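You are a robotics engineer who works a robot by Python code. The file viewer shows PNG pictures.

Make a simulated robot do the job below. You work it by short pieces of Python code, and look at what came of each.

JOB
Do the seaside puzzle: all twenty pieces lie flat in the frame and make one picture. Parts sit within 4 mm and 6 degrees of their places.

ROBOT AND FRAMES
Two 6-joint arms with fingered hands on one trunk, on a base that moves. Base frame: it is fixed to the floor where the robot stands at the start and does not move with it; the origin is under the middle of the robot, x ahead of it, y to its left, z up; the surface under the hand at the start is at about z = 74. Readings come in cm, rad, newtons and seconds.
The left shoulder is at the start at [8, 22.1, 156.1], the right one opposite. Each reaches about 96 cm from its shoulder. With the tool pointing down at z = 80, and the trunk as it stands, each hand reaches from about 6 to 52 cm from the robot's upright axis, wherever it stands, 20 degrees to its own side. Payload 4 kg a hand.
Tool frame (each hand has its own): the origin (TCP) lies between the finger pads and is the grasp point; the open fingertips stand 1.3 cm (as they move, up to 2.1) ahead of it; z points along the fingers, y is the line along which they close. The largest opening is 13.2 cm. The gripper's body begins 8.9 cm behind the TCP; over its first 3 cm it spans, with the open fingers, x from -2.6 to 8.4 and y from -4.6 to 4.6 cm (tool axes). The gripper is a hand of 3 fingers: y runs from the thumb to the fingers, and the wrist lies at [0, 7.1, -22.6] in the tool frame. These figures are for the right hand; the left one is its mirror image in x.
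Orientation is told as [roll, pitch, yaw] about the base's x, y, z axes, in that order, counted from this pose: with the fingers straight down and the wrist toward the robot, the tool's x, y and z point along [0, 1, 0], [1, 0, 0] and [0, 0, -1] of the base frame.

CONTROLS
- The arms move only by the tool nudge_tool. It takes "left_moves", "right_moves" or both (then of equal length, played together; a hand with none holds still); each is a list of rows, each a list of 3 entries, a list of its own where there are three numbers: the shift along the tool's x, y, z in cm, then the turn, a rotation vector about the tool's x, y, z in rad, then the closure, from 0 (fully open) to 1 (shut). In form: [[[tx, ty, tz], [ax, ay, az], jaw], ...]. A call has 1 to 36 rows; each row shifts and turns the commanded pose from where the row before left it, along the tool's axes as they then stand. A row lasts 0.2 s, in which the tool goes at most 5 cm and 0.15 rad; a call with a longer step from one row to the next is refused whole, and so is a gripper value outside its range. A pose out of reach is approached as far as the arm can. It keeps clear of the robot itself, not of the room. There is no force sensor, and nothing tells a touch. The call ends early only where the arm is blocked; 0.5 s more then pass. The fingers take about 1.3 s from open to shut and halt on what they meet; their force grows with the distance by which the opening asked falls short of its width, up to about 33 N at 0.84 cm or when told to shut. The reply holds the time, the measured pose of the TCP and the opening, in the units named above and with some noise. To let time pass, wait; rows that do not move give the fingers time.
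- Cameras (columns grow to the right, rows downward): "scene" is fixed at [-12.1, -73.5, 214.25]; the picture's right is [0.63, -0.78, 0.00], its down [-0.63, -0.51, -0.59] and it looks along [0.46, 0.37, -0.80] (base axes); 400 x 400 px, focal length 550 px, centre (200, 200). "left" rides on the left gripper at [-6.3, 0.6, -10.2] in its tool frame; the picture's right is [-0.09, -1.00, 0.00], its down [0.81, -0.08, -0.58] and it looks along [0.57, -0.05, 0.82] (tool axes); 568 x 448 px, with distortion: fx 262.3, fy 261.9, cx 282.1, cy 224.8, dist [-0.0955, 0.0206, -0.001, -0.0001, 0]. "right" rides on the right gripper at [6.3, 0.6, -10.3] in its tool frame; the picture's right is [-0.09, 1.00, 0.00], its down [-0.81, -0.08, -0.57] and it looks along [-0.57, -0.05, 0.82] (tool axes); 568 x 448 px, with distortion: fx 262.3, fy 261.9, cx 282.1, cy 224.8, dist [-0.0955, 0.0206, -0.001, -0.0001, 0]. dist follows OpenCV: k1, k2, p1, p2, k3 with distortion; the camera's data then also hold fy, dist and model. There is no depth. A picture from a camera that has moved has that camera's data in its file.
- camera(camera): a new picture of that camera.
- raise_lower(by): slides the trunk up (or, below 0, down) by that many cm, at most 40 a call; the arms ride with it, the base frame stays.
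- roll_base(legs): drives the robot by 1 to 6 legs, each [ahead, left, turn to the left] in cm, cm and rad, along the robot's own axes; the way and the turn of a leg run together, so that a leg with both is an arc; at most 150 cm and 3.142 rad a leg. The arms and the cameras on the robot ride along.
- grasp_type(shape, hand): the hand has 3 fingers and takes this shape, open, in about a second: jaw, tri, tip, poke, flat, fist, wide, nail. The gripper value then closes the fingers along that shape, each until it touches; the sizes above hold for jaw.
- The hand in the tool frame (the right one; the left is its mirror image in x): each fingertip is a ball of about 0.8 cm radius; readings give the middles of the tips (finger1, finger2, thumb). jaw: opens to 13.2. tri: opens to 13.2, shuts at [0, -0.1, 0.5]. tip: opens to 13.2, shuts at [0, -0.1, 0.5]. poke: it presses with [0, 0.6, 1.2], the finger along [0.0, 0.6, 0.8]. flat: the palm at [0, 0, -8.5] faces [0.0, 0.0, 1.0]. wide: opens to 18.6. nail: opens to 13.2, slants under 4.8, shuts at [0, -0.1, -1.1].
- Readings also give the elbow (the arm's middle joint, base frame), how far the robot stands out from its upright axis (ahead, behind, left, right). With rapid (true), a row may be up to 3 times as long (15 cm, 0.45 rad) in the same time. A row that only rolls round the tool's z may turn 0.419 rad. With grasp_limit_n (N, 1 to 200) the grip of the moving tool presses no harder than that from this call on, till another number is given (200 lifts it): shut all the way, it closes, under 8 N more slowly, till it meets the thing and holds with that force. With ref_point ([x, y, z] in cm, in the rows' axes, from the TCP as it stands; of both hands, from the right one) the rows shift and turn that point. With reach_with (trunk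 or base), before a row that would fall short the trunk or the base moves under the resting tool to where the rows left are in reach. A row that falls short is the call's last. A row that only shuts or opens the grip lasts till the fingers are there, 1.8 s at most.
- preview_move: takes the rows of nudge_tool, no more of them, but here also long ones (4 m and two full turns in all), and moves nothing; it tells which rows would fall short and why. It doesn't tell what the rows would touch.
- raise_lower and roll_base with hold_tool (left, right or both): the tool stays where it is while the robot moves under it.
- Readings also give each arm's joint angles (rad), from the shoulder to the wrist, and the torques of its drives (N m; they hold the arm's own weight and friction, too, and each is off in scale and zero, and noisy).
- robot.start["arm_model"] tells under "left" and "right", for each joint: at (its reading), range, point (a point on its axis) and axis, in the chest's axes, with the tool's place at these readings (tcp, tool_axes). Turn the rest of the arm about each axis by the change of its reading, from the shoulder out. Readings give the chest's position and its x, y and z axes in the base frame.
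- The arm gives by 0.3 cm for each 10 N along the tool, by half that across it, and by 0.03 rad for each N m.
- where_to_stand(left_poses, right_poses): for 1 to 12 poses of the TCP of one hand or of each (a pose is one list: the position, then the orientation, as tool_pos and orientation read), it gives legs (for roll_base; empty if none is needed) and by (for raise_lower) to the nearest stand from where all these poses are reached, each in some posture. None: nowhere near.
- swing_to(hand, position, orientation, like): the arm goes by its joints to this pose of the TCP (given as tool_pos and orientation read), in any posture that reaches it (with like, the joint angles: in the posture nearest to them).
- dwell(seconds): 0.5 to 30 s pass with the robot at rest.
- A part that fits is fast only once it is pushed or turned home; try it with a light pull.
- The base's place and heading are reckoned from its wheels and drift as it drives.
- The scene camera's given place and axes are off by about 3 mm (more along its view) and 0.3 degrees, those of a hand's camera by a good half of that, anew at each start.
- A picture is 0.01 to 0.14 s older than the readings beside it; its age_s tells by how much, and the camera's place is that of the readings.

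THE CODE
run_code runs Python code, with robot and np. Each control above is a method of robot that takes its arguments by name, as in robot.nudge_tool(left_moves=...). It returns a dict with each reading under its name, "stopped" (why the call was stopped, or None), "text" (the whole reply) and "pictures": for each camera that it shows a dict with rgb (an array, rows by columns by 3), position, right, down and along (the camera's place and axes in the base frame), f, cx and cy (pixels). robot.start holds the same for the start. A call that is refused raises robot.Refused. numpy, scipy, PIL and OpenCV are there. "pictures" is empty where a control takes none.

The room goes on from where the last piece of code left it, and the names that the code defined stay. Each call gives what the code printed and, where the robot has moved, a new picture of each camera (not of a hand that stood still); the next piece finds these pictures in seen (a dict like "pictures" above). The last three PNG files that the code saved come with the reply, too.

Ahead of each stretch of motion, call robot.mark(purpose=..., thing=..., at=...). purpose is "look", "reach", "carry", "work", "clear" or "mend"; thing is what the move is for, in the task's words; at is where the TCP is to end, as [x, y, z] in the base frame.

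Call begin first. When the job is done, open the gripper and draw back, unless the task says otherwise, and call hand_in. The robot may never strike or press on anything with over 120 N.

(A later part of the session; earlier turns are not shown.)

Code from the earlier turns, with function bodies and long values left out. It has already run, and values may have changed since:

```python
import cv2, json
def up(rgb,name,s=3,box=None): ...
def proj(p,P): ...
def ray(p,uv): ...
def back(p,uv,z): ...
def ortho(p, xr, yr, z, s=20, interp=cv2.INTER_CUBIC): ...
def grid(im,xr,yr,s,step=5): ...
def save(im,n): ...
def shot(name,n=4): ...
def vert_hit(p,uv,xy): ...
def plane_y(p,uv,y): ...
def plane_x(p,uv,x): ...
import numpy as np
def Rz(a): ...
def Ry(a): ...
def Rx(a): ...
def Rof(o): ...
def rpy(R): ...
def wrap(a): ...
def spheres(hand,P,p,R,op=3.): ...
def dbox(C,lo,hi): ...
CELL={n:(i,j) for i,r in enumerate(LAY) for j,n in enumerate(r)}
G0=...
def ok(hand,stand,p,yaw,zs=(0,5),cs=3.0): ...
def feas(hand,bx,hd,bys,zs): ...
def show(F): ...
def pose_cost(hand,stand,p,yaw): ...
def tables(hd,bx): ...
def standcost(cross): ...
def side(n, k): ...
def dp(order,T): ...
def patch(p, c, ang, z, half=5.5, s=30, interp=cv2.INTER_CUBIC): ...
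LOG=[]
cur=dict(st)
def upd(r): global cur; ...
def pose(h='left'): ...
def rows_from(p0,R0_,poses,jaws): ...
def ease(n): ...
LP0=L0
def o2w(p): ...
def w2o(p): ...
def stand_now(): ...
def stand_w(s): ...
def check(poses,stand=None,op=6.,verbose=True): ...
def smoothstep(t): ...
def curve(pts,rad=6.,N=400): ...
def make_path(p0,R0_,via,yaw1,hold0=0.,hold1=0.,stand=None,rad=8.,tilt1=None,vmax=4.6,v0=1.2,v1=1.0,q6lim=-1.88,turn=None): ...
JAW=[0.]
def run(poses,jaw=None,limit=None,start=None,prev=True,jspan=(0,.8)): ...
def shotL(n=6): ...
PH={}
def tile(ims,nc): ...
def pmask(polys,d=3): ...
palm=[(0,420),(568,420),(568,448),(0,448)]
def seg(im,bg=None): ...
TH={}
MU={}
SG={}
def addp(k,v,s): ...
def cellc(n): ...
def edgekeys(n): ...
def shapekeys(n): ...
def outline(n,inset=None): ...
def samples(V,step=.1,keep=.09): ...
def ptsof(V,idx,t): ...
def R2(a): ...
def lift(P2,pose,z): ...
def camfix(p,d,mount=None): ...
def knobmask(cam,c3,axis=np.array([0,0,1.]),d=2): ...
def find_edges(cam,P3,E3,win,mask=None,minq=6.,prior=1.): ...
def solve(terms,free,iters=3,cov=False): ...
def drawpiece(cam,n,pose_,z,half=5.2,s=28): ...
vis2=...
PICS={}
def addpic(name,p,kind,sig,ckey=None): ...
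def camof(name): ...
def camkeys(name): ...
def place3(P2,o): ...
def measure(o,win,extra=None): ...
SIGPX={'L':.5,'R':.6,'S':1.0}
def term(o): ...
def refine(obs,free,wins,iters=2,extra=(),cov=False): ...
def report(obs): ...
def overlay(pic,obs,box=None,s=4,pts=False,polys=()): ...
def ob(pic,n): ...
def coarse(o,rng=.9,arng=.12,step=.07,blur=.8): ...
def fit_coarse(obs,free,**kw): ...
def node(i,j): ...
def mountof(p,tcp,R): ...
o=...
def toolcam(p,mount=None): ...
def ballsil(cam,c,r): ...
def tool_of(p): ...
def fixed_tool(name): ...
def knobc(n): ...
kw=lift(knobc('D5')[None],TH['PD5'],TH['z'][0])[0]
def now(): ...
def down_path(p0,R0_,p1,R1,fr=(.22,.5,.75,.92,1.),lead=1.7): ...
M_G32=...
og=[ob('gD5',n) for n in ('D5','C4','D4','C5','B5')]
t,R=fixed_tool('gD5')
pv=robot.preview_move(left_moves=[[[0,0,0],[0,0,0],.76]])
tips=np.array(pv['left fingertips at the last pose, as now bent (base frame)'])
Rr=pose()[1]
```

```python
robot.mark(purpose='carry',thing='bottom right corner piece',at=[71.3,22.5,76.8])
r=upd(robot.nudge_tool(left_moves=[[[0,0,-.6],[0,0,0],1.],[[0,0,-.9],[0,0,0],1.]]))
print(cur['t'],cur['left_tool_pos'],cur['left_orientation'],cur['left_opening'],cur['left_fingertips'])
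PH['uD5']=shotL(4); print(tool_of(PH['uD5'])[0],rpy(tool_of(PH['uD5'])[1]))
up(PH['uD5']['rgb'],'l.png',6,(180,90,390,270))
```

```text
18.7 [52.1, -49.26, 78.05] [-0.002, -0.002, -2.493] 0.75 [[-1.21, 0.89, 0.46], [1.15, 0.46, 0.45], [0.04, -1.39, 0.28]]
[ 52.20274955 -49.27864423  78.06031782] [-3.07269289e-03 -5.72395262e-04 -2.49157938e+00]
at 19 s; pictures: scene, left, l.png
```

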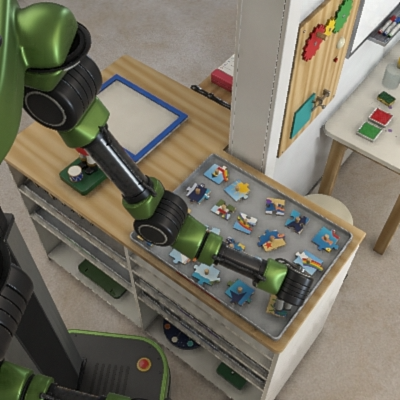

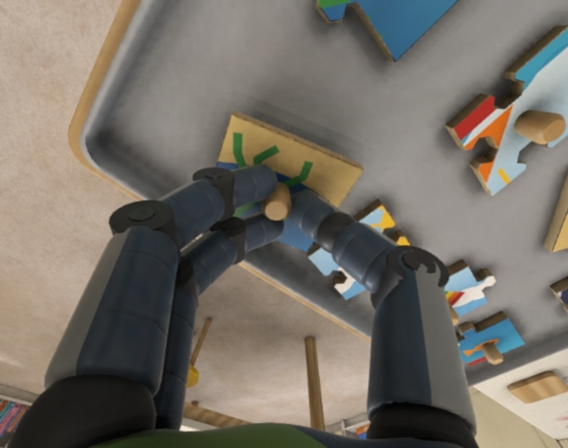

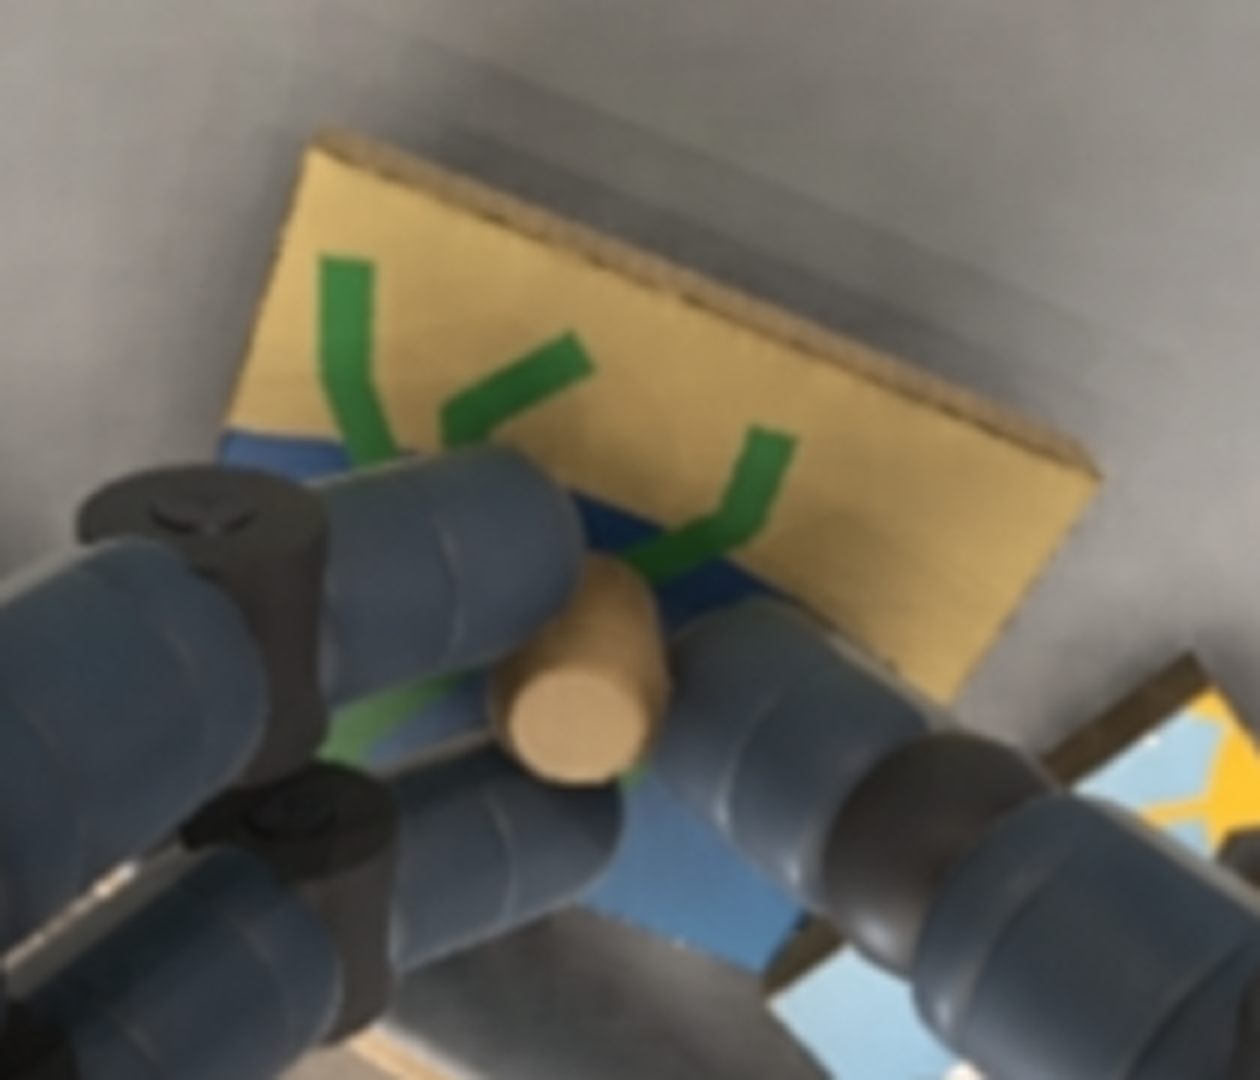

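```python
M_HOLD=pmask([[(40,448),(48,375),(75,310),(112,235),(112,215),(135,200),(160,198),(193,180),(196,171),(230,167),(262,163),(275,170),(280,184),(292,190),(310,188),(336,211),(360,220),(395,248),(425,250),(447,270),(460,330),(475,420),(475,448),(368,448),(372,300),(350,280),(318,245),(290,222),(284,225),(282,237),(247,253),(240,263),(215,275),(200,300),(192,360),(190,448)],palm])
for k in ('cD5','uD5'):
    PH[k]['mask']=M_HOLD if k=='uD5' else (M_HOLD|M_G32)
    addpic(k,PH[k],'L',[.3,.3,.4,.003,.003,.003]); TH['C'+k][:]=TH['ChD5']
    og=[ob(k,n) for n in ('C4','D4','C5')]
    fit_coarse(og,['C'+k]); refine(og,['C'+k],[2,1.5]); report(og)
for k in ('hD5','gD5','cD5','uD5'): print(k,TH['C'+k].round(3),'cam',tool_of(PH[k])[0].round(2),'reading',PH[k]['tcp'],'picture',(fixed_tool(k)[0]-TH['ChD5'][:3]).round(2))
def fit_held(pic,n,guess,sig=(.3,.3,.1,.25,.05,.05),rng=.5):
    k='Q'+pic; addp(k,guess,sig); o=dict(pic=pic,n=n,pose=k)
    c=fit_coarse([o],[k],rng=rng); sd=refine([o],[k],[2.5,1.5,1.5],cov=True); return o,sd[k]
for k in ('cD5','uD5'):
    t,R=fixed_tool(k)
    o,sd=fit_held(k,'D5',np.r_[TH['PD5'],t[2]-1.55,0,0]); report([o]); q=TH['Q'+k]
    print(k,q.round(3),sd.round(3),'knob in tool',(R.T@(place3(knobc('D5')[None],o)[0]-t)).round(2))
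save(overlay('uD5',[o],(180,90,390,270),6,pts=True),'o1.png')
print([ (l['t'],l['left_joint torques']) for l in LOG[3:]])
```

```text
cD5/C4 n161 m0.05 mad0.15; cD5/D4 n55 m-0.06 mad0.10; cD5/C5 n114 m-0.05 mad0.09; 
uD5/C4 n172 m0.03 mad0.15; uD5/D4 n67 m-0.03 mad0.18; uD5/C5 n117 m-0.05 mad0.08; 
Traceback (most recent call last):
  File "code32", line 8, in <module>
    for k in ('hD5','gD5','cD5','uD5'): print(k,TH['C'+k].round(3),'cam',tool_of(PH[k])[0].round(2),'reading',PH[k]['tcp'],'picture',(fixed_tool(k)[0]-TH['ChD5'][:3]).round(2))
                                                                                 ~~^^^
KeyError: 'hD5'
at 19 s; pictures: none, as the robot has not moved
```

```python
for k in ('hD5','gD5','cD5','uD5'): print(k,TH['C'+k].round(3),'cam',tool_of(PICS[k])[0].round(2),'reading',PICS[k]['tcp'],'picture',(fixed_tool(k)[0]-TH['ChD5'][:3]).round(2))
def fit_held(pic,n,guess,sig=(.3,.3,.1,.25,.05,.05),rng=.5):
    k='Q'+pic; addp(k,guess,sig); o=dict(pic=pic,n=n,pose=k)
    c=fit_coarse([o],[k],rng=rng); sd=refine([o],[k],[2.5,1.5,1.5],cov=True); return o,sd[k]
for k in ('cD5','uD5'):
    t,R=fixed_tool(k)
    o,sd=fit_held(k,'D5',np.r_[TH['PD5'],t[2]-1.55,0,0]); report([o]); q=TH['Q'+k]
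    print(k,q.round(3),sd.round(3),'knob in tool',(R.T@(place3(knobc('D5')[None],o)[0]-t)).round(2))
save(overlay('uD5',[o],(180,90,390,270),6,pts=True),'o1.png')
for l in LOG[3:]: print(l['t'],l['left_joint torques'],l['left_joint angles'],l['chest position'])
```

```text
hD5 [ 0.227  0.253 -0.088  0.002 -0.001  0.   ] cam [ 51.96 -49.08  81.33] reading [ 52.04 -48.93  81.32] picture [ 51.96 -49.08  81.33]
gD5 [ 0.173  0.287 -0.332  0.002 -0.001 -0.001] cam [ 52.18 -49.37  77.04] reading [ 52.13 -49.24  76.66] picture [ 52.13 -49.34  76.8 ]
cD5 [ 0.173  0.354 -0.264 -0.002 -0.001  0.001] cam [ 52.21 -49.59  76.9 ] reading [ 52.16 -49.44  76.64] picture [ 52.16 -49.48  76.73]
uD5 [ 0.133  0.134 -0.142 -0.    -0.    -0.001] cam [ 52.2  -49.28  78.06] reading [ 52.1  -49.26  78.05] picture [ 52.11 -49.4   78.01]
cD5/D5 n119 m-0.02 mad0.13; 
cD5 [ 5.2183e+01 -4.9309e+01 -1.2090e+00  7.5032e+01 -7.0000e-03  2.4000e-02] [0.006 0.013 0.005 0.052 0.009 0.019] knob in tool [-0.13  0.05  1.61]
uD5/D5 n129 m-0.01 mad0.10; 
uD5 [ 5.2197e+01 -4.9267e+01 -1.2320e+00  7.6339e+01  4.0000e-03  1.2000e-02] [0.006 0.011 0.004 0.043 0.007 0.014] knob in tool [-0.05  0.03  1.58]
14.6 [0.75, 12.78, -0.2, 7.83, -0.69, -0.29, 0.08] [-0.248, 0.351, 0.0, 1.122, -0.658, -1.705, -1.248] [8.07, -10.63, 145.08]
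15.9 [0.64, 14.11, -0.45, 6.6, -0.66, -0.09, 0.19] [-0.246, 0.41, 0.0, 0.894, -0.651, -1.571, -1.147] [8.08, -10.65, 145.08]
17.1 [0.0, 11.92, -0.04, 5.67, -0.49, -0.14, 0.13] [-0.246, 0.415, 0.0, 0.881, -0.653, -1.564, -1.141] [8.02, -10.54, 144.98]
17.6 [0.59, 11.54, 0.07, 6.13, -0.67, -0.2, 0.16] [-0.246, 0.415, 0.0, 0.881, -0.651, -1.564, -1.141] [8.01, -10.56, 144.98]
18.7 [0.15, 14.1, -0.23, 6.99, -0.52, -0.24, 0.13] [-0.248, 0.394, 0.0, 0.953, -0.651, -1.607, -1.173] [8.07, -10.59, 144.98]
at 19 s; pictures: o1.png
```

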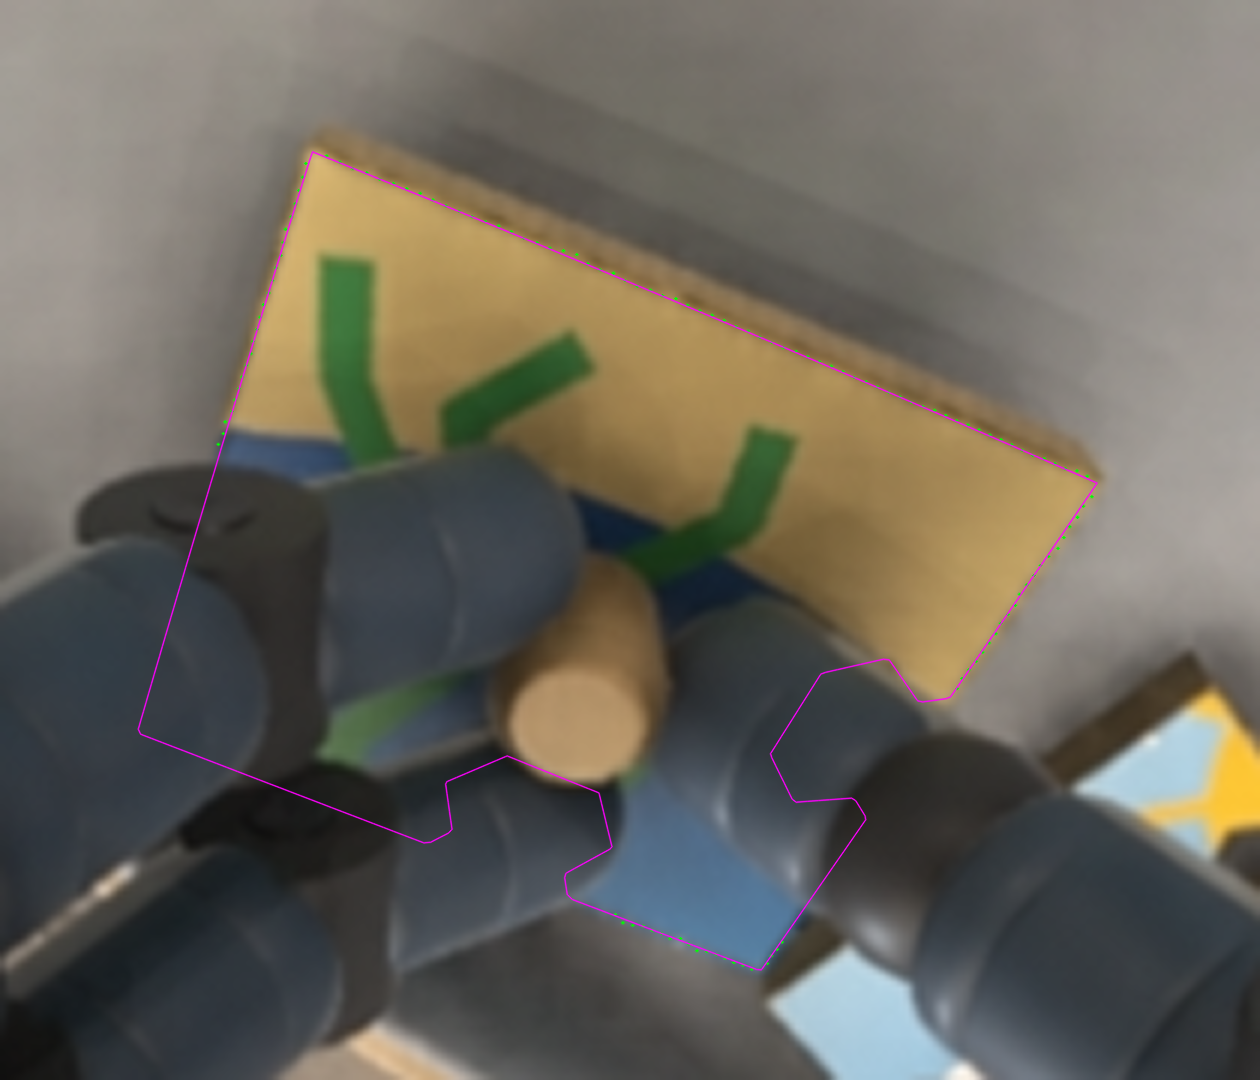

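```python
GR=np.array([.1,.12,1.97])
t0_,R0_=now(); yaw=rpy(R0_)[2]-TH['QuD5'][2]
c=np.array([80,35])+cellc('D5')
ps=make_path(t0_,R0_,[[t0_[0],t0_[1],84],[c[0],c[1],84],[c[0],c[1],79.8]],yaw,hold0=2.5,hold1=3)
check(ps,op=1.5); print(make_path.tilt,np.round([p for p,R in ps],1).tolist())
```

```text
n 20 D 66.6 margins [0.4  1.   0.76 2.16 0.14 1.29] clear [ 5.4 15.8 19.2  0.5] dq 0.18 q6max -1.39 q end [ 1.46  0.27  1.18 -0.7  -1.39 -1.61]
0.0 [[52.2, -49.3, 79.7], [52.4, -48.4, 82.2], [53.5, -44.6, 83.8], [54.6, -40.1, 84.0], [55.8, -35.7, 84.0], [57.0, -31.2, 84.0], [58.2, -26.8, 84.0], [59.4, -22.4, 84.0], [60.5, -17.9, 84.0], [61.7, -13.5, 84.0], [62.9, -9.1, 84.0], [64.1, -4.6, 84.0], [65.2, -0.2, 84.0], [66.4, 4.3, 84.0], [67.6, 8.7, 84.0], [68.8, 13.1, 84.0], [70.0, 17.6, 83.9], [70.9, 21.2, 82.9], [71.3, 22.4, 81.1], [71.3, 22.5, 79.8]]
at 19 s; pictures: none, as the robot has not moved
```

```python
r=run(ps,start=(t0_,R0_))
PH['aD5']=shotL(6); p=PH['aD5']; print(tool_of(p)[0],rpy(tool_of(p)[1]),cur['left_fingertips'])
up(p['rgb'],'l.png',2.5)
```

```text
t 24.0 at [71.49 22.42 79.64] err [ 0.23 -0.03 -0.16] [ 0.    -0.001 -0.004] open 0.42 chest z 145.03
[71.36795373 22.45895498 79.80063958] [ 1.74082248e-03 -6.03926309e-04 -1.26197959e+00] [[-1.18, 0.71, 0.55], [1.25, 0.15, 0.31], [0.02, -1.19, 0.32]]
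at 24 s; pictures: scene, left, l.png
```

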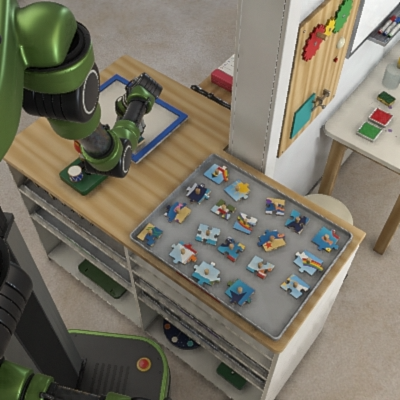

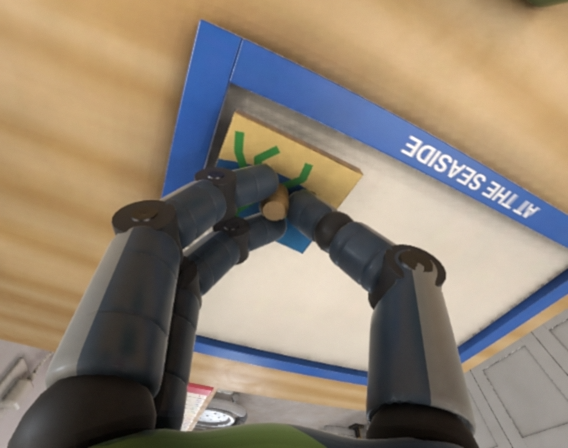

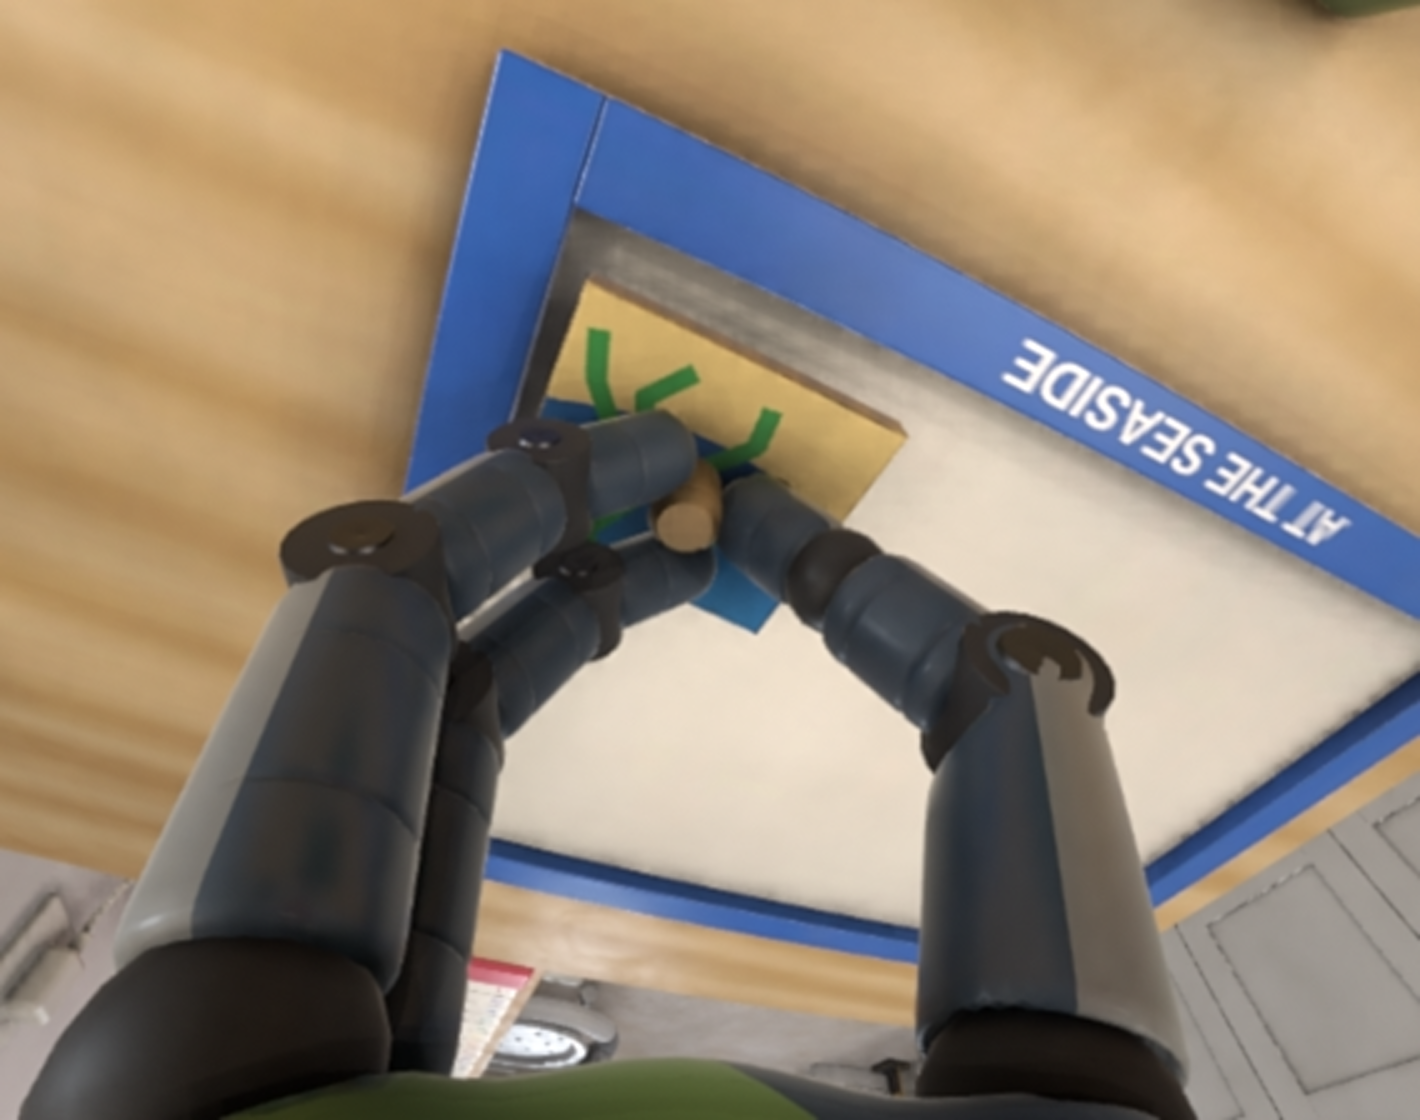

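```python
vis4 = r'''
def frame_pts(step=.25):
    """samples on the frame: (kind, side, t). kind 0 inner top, 1 outer top, 2 inner bottom"""
    out=[]
    for kind in (0,1,2):
        for sd in range(4):
            n=int((24 if sd%2 else 32)/step)
            for t in np.linspace(-.97,.97,n): out.append((kind,sd,t))
    return np.array(out)
FS=frame_pts()
def frame3(S):
    d=TH['Fdim']; kind,sd,t=S[:,0].astype(int),S[:,1].astype(int),S[:,2]
    hx=d[0]+d[2]*(kind==1); hy=d[1]+d[2]*(kind==1)
    nx=np.array([1,0,-1,0])[sd]; ny=np.array([0,-1,0,1])[sd]; ex,ey=ny,-nx
    P=np.c_[nx*hx+ex*t*hx,ny*hy+ey*t*hy]; E=np.c_[ex,ey]*np.where(kind==1,1,-1)[:,None]
    F=TH['F']; P3=lift(P,F,TH['Fz'][0]); P3[:,2]-=(kind==2)*d[3]
    return P3,np.c_[E@R2(F[2]).T,np.zeros(len(E))],np.c_[np.c_[nx,ny]@R2(F[2]).T,np.zeros(len(E))]
def measure_frame(o,win):
    cam=camof(o['pic']); P3,E3,N3=frame3(FS); v=P3-cam['position']
    s=(v*N3).sum(1)/np.abs(v[:,2]); dist=np.linalg.norm(v,axis=1)
    vis=((FS[:,0]!=2)|(s*TH['Fdim'][3]*cam['f']/dist*np.abs(v[:,2])/dist>3))&((v@cam['along'])>.55*dist)
    if o.get('keep') is not None: vis&=o['keep'](FS,P3)
    m=cam.get('mask',np.zeros(cam['rgb'].shape[:2],bool))
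    if o.get('mask') is not None: m=m|o['mask']
    tgt,nm,off,w=find_edges(cam,P3[vis],E3[vis],win,m); k=w>0
    o.update(S=FS[vis][k],tgt=tgt[k],nm=nm[k],w=w[k],off=off[k]); return o
def term_frame(o):
    kind=PICS[o['pic']]['kind']
    def f():
        uv=proj(camof(o['pic']),frame3(o['S'])[0]); return (((uv-o['tgt'])*o['nm']).sum(1)+TH['biasF'][0])*o['w']/SIGPX[kind]
    return (['F','Fz','Fdim','biasF']+camkeys(o['pic']),f,.9)
def knob3(o,ring,a):
    k=TH['knob']; c=knobc(o['n']); B=place3(np.array([c,c+[1,0],c+[0,1]]),o); u,v=B[1]-B[0],B[2]-B[0]; ax=np.cross(u,v)
    r=np.array([k[0],k[1],k[3]])[ring]; h=np.array([0,k[2],k[4]])[ring]
    rad=np.cos(a)[:,None]*u+np.sin(a)[:,None]*v
    return B[0]+rad*r[:,None]+ax*h[:,None],np.sin(a)[:,None]*u-np.cos(a)[:,None]*v,rad,ax
def measure_knob(o,win):
    cam=camof(o['pic']); a=np.tile(np.linspace(0,2*np.pi,36,endpoint=False),3); ring=np.repeat([0,1,2],36)
    P3,E3,rad,ax=knob3(o,ring,a); v=cam['position']-P3[:36].mean(0); v-=ax*(v@ax); v/=np.linalg.norm(v); c=rad@v
    vis=(ring==2)|((ring==0)&(c>.55))|((ring==1)&(np.abs(c+.15)<.35))
    m=cam.get('kmask',None)
    tgt,nm,off,w=find_edges(cam,P3[vis],E3[vis],win,PICS[o['pic']].get('kmask'),minq=4); k=w>0
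    o.update(ring=ring[vis][k],a=a[vis][k],tgt=tgt[k],nm=nm[k],w=np.sqrt(w[k]),off=off[k]); return o
def term_knob(o):
    def f():
        uv=proj(camof(o['pic']),knob3(o,o['ring'],o['a'])[0]); return ((uv-o['tgt'])*o['nm']).sum(1)*o['w']/.5
    i,j=CELL[o['n']]
    return (['knob','size',o['pose']]+['N%d%d'%(i+a,j+b) for a in (0,1) for b in (0,1)]+([o['z']] if 'z' in o else [])+camkeys(o['pic']),f,.9)
_measure,_term=measure,term
def measure(o,win):
    t=o.get('type'); return measure_frame(o,win) if t=='frame' else measure_knob(o,win) if t=='knob' else _measure(o,win)
def term(o):
    t=o.get('type'); return term_frame(o) if t=='frame' else term_knob(o) if t=='knob' else _term(o)
def frame_polys():
    P3=frame3(FS)[0]; return [(P3[FS[:,0]==k],c) for k,c in ((0,(255,0,0)),(1,(255,0,0)),(2,(0,255,255)))]
def knob_polys(o):
    a=np.linspace(0,2*np.pi,36,endpoint=False); return [(knob3(o,np.full(36,k),a)[0],(0,255,0)) for k in range(3)]
def piece_mask(pic,o,d=3,thick=.7):
    cam=camof(pic); V=outline(o['n'])[0]; m=np.zeros((448,568),np.uint8); P=place3(V,o)
    for h in np.linspace(0,thick,5):
        uv=proj(cam,P-[0,0,h])
        if np.abs(uv).max()<4000: cv2.fillPoly(m,[np.round(uv).astype(np.int32)],1)
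    return cv2.dilate(m,np.ones((2*d+1,2*d+1),np.uint8))>0
'''
open('vis4.py','w').write(vis4); exec(vis2.split('def addpic')[0].replace('PICS={}; OBS=[]','')); exec(vis4)
addp('knob',[.55,.7,1.45,.55,1.8],.1)
ok_=[dict(ob('hD5',n),type='knob') for n in ('D5','C4')]+[dict(ob('gD5','D5'),type='knob')]
refine(ok_,['knob'],[2,1.5,1.2]); report(ok_); print(TH['knob'])
addp('F',[80.03,35.05,0],[1,1,.02]); addp('Fz',[75.],.5); addp('Fdim',[12,16.02,2.05,.7],[.5,.5,.2,.2]); addp('biasF',[0],.15)
addpic('LP0',LP0,'L',[.4,.4,.1,.003,.003,.01])
of0=dict(pic='LP0',type='frame',n='frame')
refine([of0],['F','Fdim'],[4,2,1.5]); report([of0]); print(TH['F'],TH['Fdim'])
PH['aD5']['mask']=M_HOLD; addpic('aD5',PH['aD5'],'L',[.15,.15,.08,.003,.003,.003])
t,R=fixed_tool('aD5')
oh,sd=fit_held('aD5','D5',np.r_[(t+R@[0,0,1.58])[:2]-knobc('D5'),0,t[2]-1.58,0,0],sig=(.3,.3,.1,.15,.1,.1))
okn=dict(oh,type='knob'); sd=refine([oh,okn],['QaD5'],[3,2,1.5,1.2],cov=True); report([oh,okn]); print(TH['QaD5'].round(3),sd['QaD5'].round(3))
save(overlay('aD5',[oh],(180,90,390,270),6,pts=True,polys=knob_polys(oh)),'o1.png')
save(overlay('aD5',[],s=2.5,polys=frame_polys()),'o2.png')
```

```text
hD5/D5 n53 m-0.10 mad0.18; hD5/C4 n56 m0.21 mad0.30; gD5/D5 n54 m-0.09 mad0.29; 
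[0.5909289  0.70051302 1.4160163  0.507101   1.74887986]
LP0/frame n885 m-0.00 mad0.14; 
[ 7.97055329e+01  3.48638123e+01 -1.95202395e-03] [11.81522247 15.88966767  2.10334465  0.7       ]
aD5/D5 n133 m0.01 mad0.11; aD5/D5 n50 m0.02 mad0.60; 
[ 7.1466e+01  2.2220e+01 -4.6000e-02  7.8208e+01  3.3000e-02  2.1000e-02] [0.005 0.004 0.002 0.013 0.003 0.003]
at 24 s; pictures: o1.png, o2.png
```

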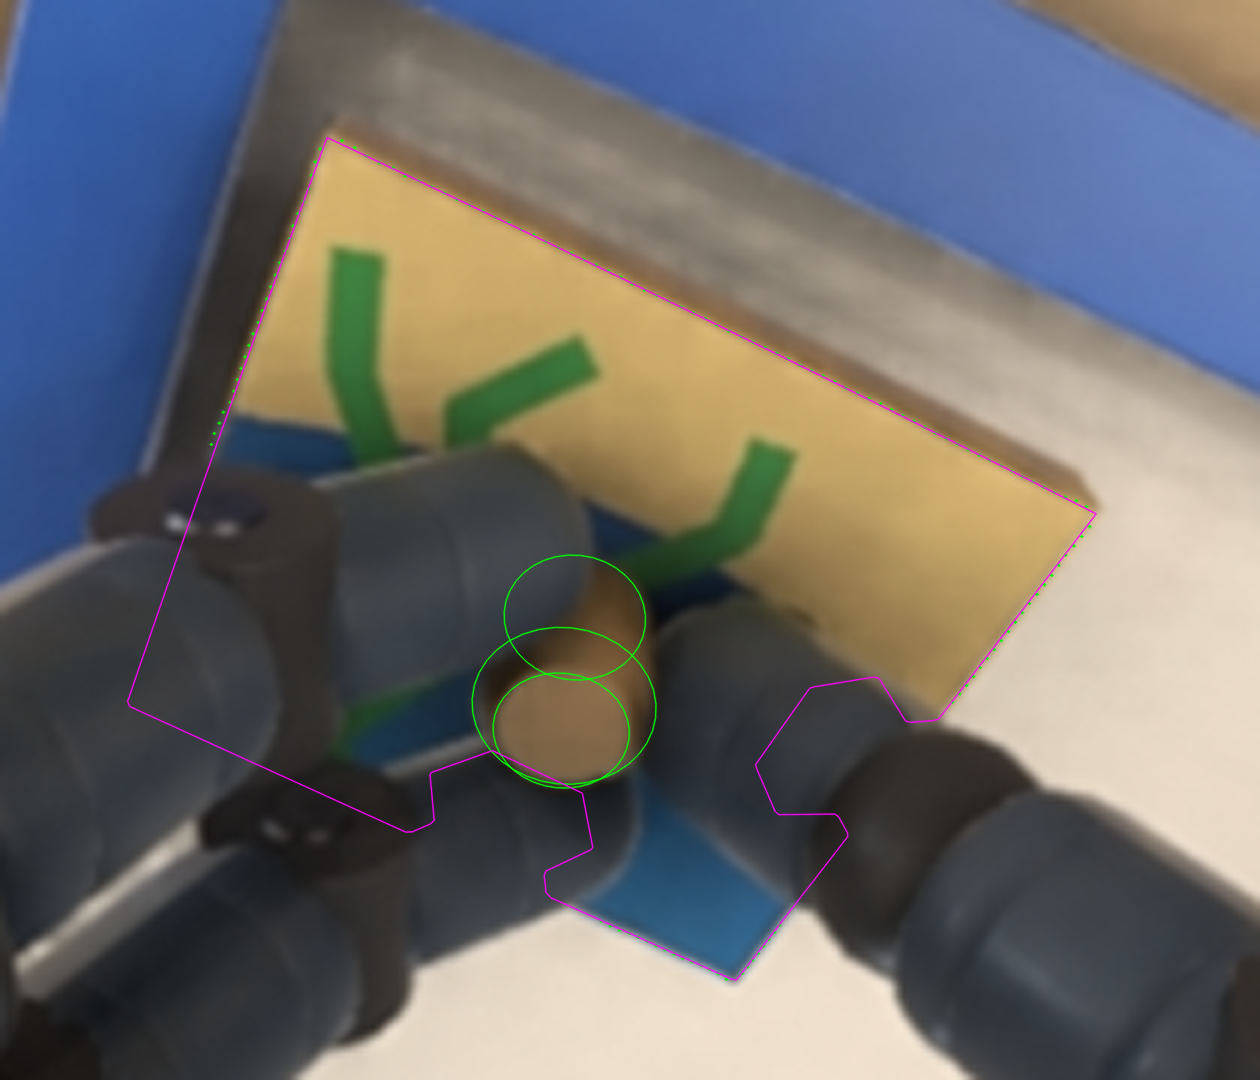

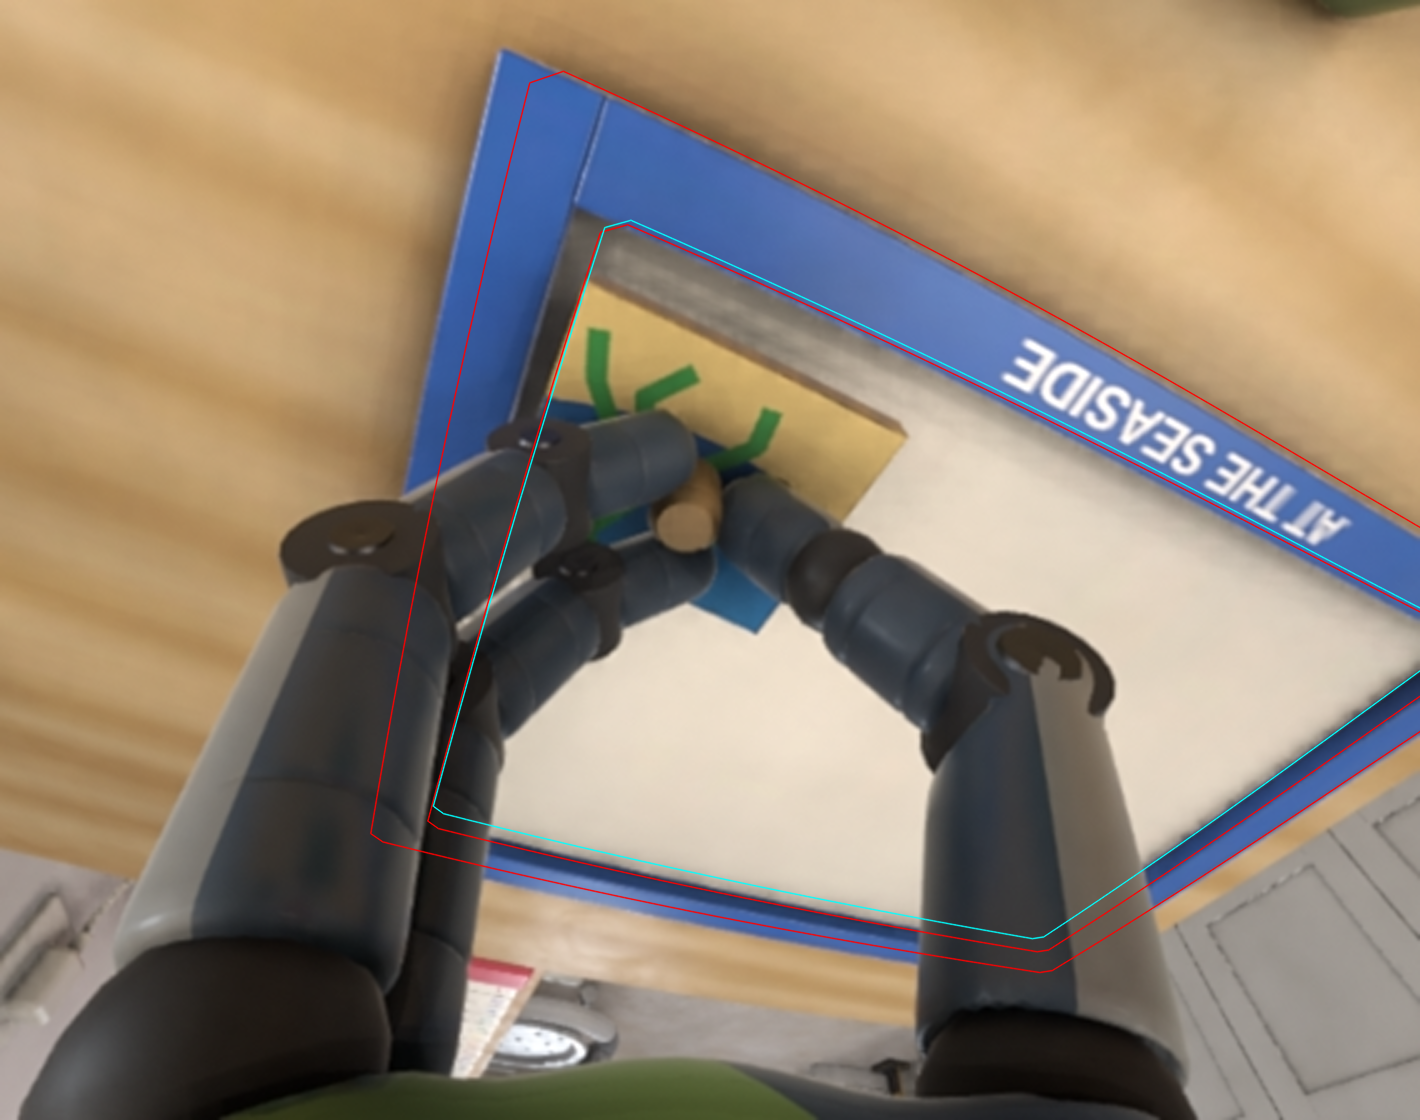

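```python
for n in G0: addp('K'+n,[0,0],.05)
def knobc(n):
    i,j=CELL[n]; return np.mean([node(i+a,j+b) for a in (0,1) for b in (0,1)],0)-cellc(n)+TH['K'+n]
vis4=vis4.replace("['knob','size',o['pose']]","['knob','size','K'+o['n'],o['pose']]"); open('vis4.py','w').write(vis4)
exec(vis4[vis4.index('def term_knob'):vis4.index('_measure,_term')])
refine(ok_,['knob','KD5','KC4'],[2,1.5,1.2]); report(ok_); print(TH['knob'],TH['KD5'],TH['KC4'])
def centroid(V):
    W=np.roll(V,-1,0); c=V[:,0]*W[:,1]-V[:,1]*W[:,0]; return ((V+W)*c[:,None]).sum(0)/(3*c.sum())
for n in ('D5','C4'): print(n,knobc(n).round(3),centroid(outline(n)[0]).round(3))
def corner(kind,sx,sy):
    d=TH['Fdim']; return lift(np.array([[sx*(d[0]+d[2]*kind),sy*(d[1]+d[2]*kind)]]),TH['F'],TH['Fz'][0])[0]
def lmterm(pic,L):
    def f(): return np.concatenate([proj(camof(pic),corner(*k)[None])[0]-((np.array(v)+.5)/2.5-.5) for k,v in L])/.5
    return (['F','Fz','Fdim']+camkeys(pic),f,None)
T=[lmterm('LP0',[((1,1,-1),(628,139)),((1,-1,-1),(1143,213)),((1,-1,1),(926,743)),((1,1,1),(616,608)),((0,1,-1),(653,178)),((0,-1,-1),(1079,252)),((0,-1,1),(906,713)),((0,1,1),(635,598))]),
   lmterm('aD5',[((1,-1,-1),(502,49)),((0,-1,-1),(576,205))])]
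TH['Fz'][:]=75.6;MU['Fz'][:]=75.5; SG['CLP0'][:]=[.8,.8,.1,.003,.003,.01]
solve(T,['F','Fz','Fdim','CLP0'],4); print(TH['F'],TH['Fz'],TH['Fdim'],TH['CLP0'].round(3))
of1=dict(pic='aD5',type='frame',n='frame',mask=piece_mask('aD5',oh))
sd=refine([of0,of1],['F','Fz','Fdim','CLP0','CaD5','biasF'],[3,2,1.5,1.5],cov=True); report([of0,of1])
for k in sd: print(k,TH[k].round(3),sd[k].round(3))
save(overlay('aD5',[of1] and [],s=2.5,polys=frame_polys()),'o2.png');save(overlay('LP0',[],(230,40,480,310),s=4,polys=frame_polys()),'o1.png')
```

```text
hD5/D5 n52 m-0.08 mad0.14; hD5/C4 n56 m0.11 mad0.18; gD5/D5 n55 m0.01 mad0.17; 
[0.60527049 0.69672257 1.40775767 0.50460289 1.71494184] [ 0.01552098 -0.00984178] [0.03105679 0.00108463]
D5 [-0.091  0.115] [-0.24   0.028]
C4 [0.083 0.058] [0.083 0.212]
[7.94632531e+01 3.40182225e+01 2.45379513e-03] [75.44591236] [11.66443312 15.56532062  2.01892342  0.7       ] [-0.132 -0.532  0.027 -0.001 -0.001  0.003]
LP0/frame n888 m-0.15 mad0.26; aD5/frame n632 m0.14 mad0.19; 
F [ 7.9555e+01  3.3905e+01 -8.0000e-03] [0.17  0.169 0.003]
Fz [75.769] [0.142]
Fdim [11.665 15.532  1.912  0.733] [0.069 0.093 0.015 0.009]
CLP0 [-0.072 -0.511  0.038  0.003 -0.001 -0.006] [0.165 0.161 0.098 0.001 0.002 0.003]
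CaD5 [ 0.013  0.044 -0.031  0.002  0.001  0.001] [0.146 0.146 0.077 0.001 0.001 0.003]
biasF [0.557] [0.042]
at 24 s; pictures: o2.png, o1.png
```

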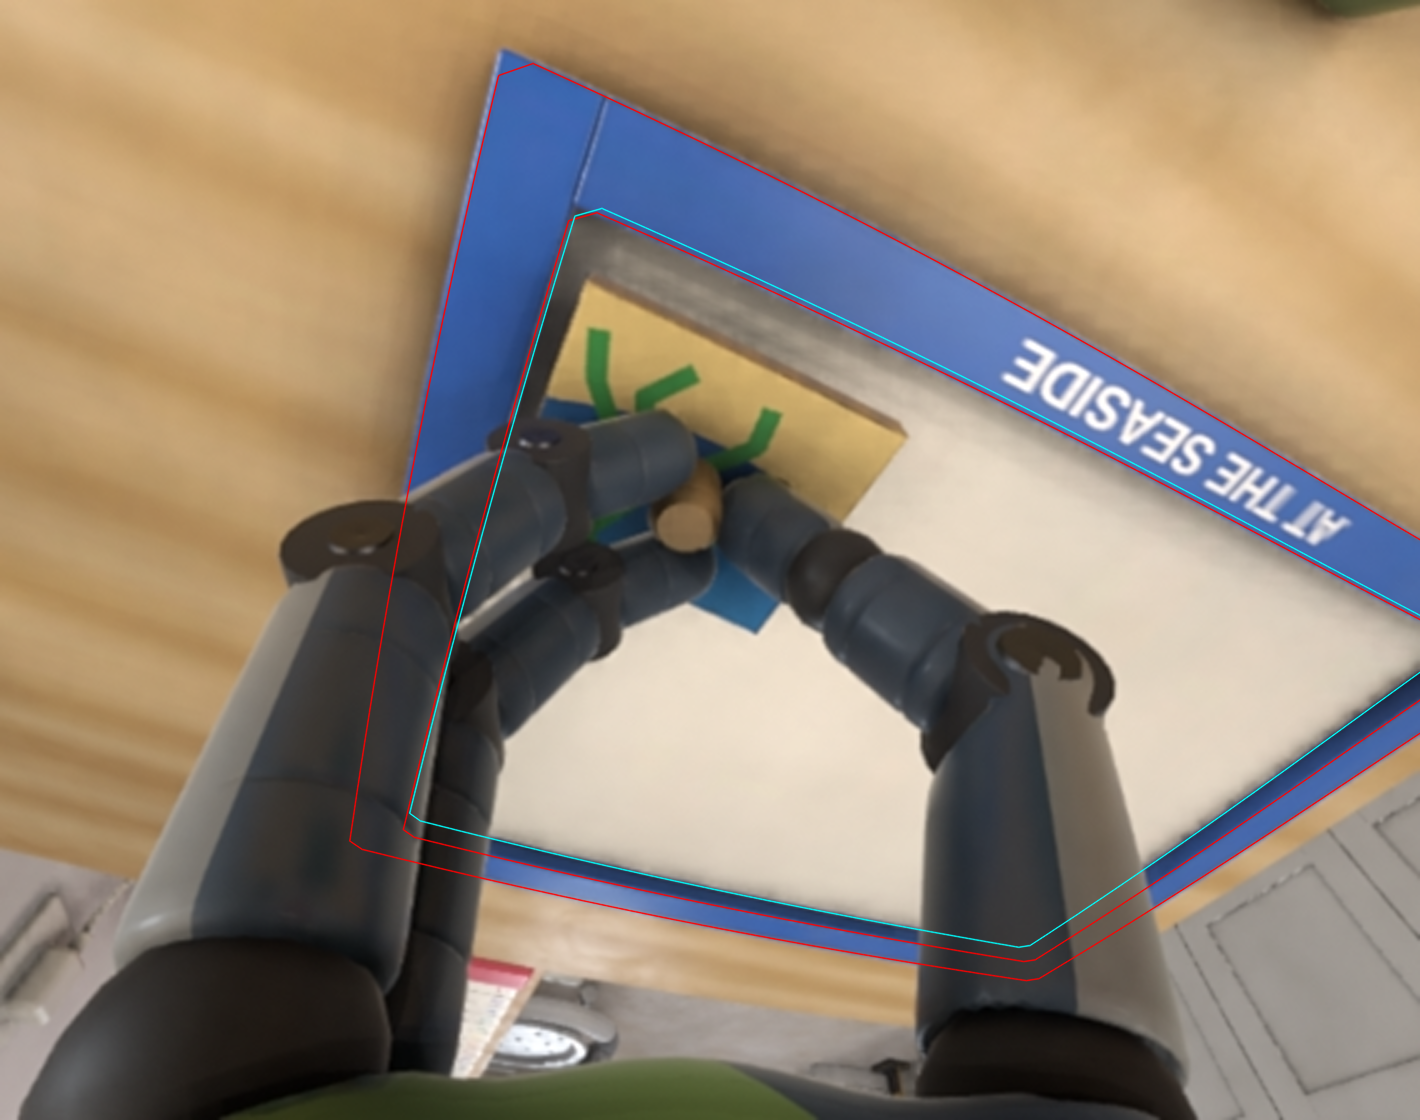

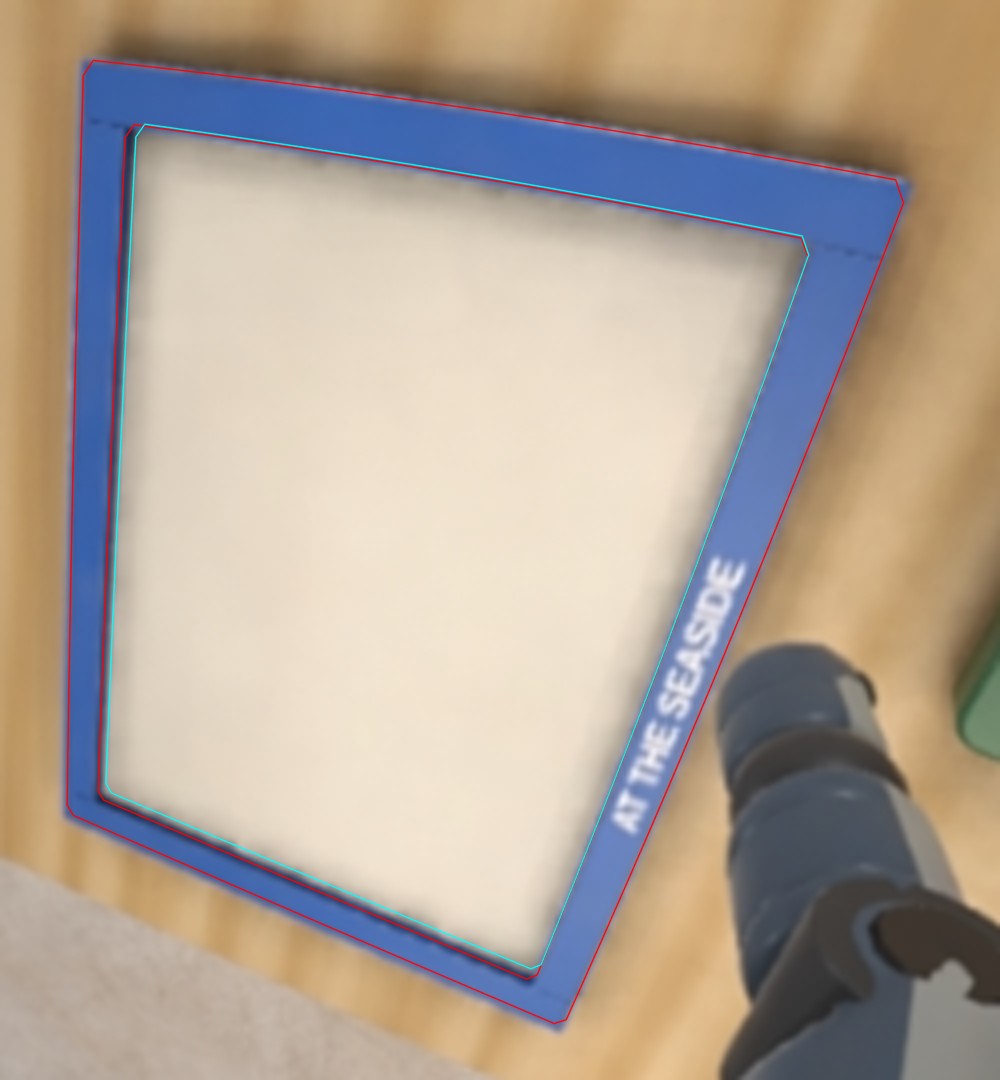

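```python
def rim_profiles(pic,mask=None):
    cam=camof(pic); d=TH['Fdim']; out=[]
    m=cam['mask'] if mask is None else cam['mask']|mask
    for sd in range(4):
        nx,ny=[(1,0),(0,-1),(-1,0),(0,1)][sd]; h=d[0] if nx else d[1]; L=(d[1] if nx else d[0])
        s=np.arange(-2.5,3.5,.01); t=np.linspace(-L,L,140); S,T_=np.meshgrid(s,t)
        P=np.c_[(nx*(h+S)+ny*T_).ravel(),(ny*(h+S)-nx*T_).ravel()]
        uv=proj(cam,lift(P,TH['F'],TH['Fz'][0])).reshape(len(t),len(s),2).astype(np.float32)
        im=cv2.remap(cam['rgb'],uv[...,0],uv[...,1],cv2.INTER_CUBIC).copy()
        for v in (0,d[2]): im[::6,int((v+2.5)*100)]=(255,0,0)
        cv2.putText(im,pic+' '+['far','right','near','left'][sd],(4,18),0,.6,(255,0,0),2); out.append(im); out.append(np.zeros((6,600,3),np.uint8))
    return np.vstack(out)
save(cv2.resize(np.hstack([rim_profiles('LP0'),rim_profiles('aD5')]),None,fx=1.2,fy=2),'o1.png')
```

```text
at 24 s; pictures: o1.png
```

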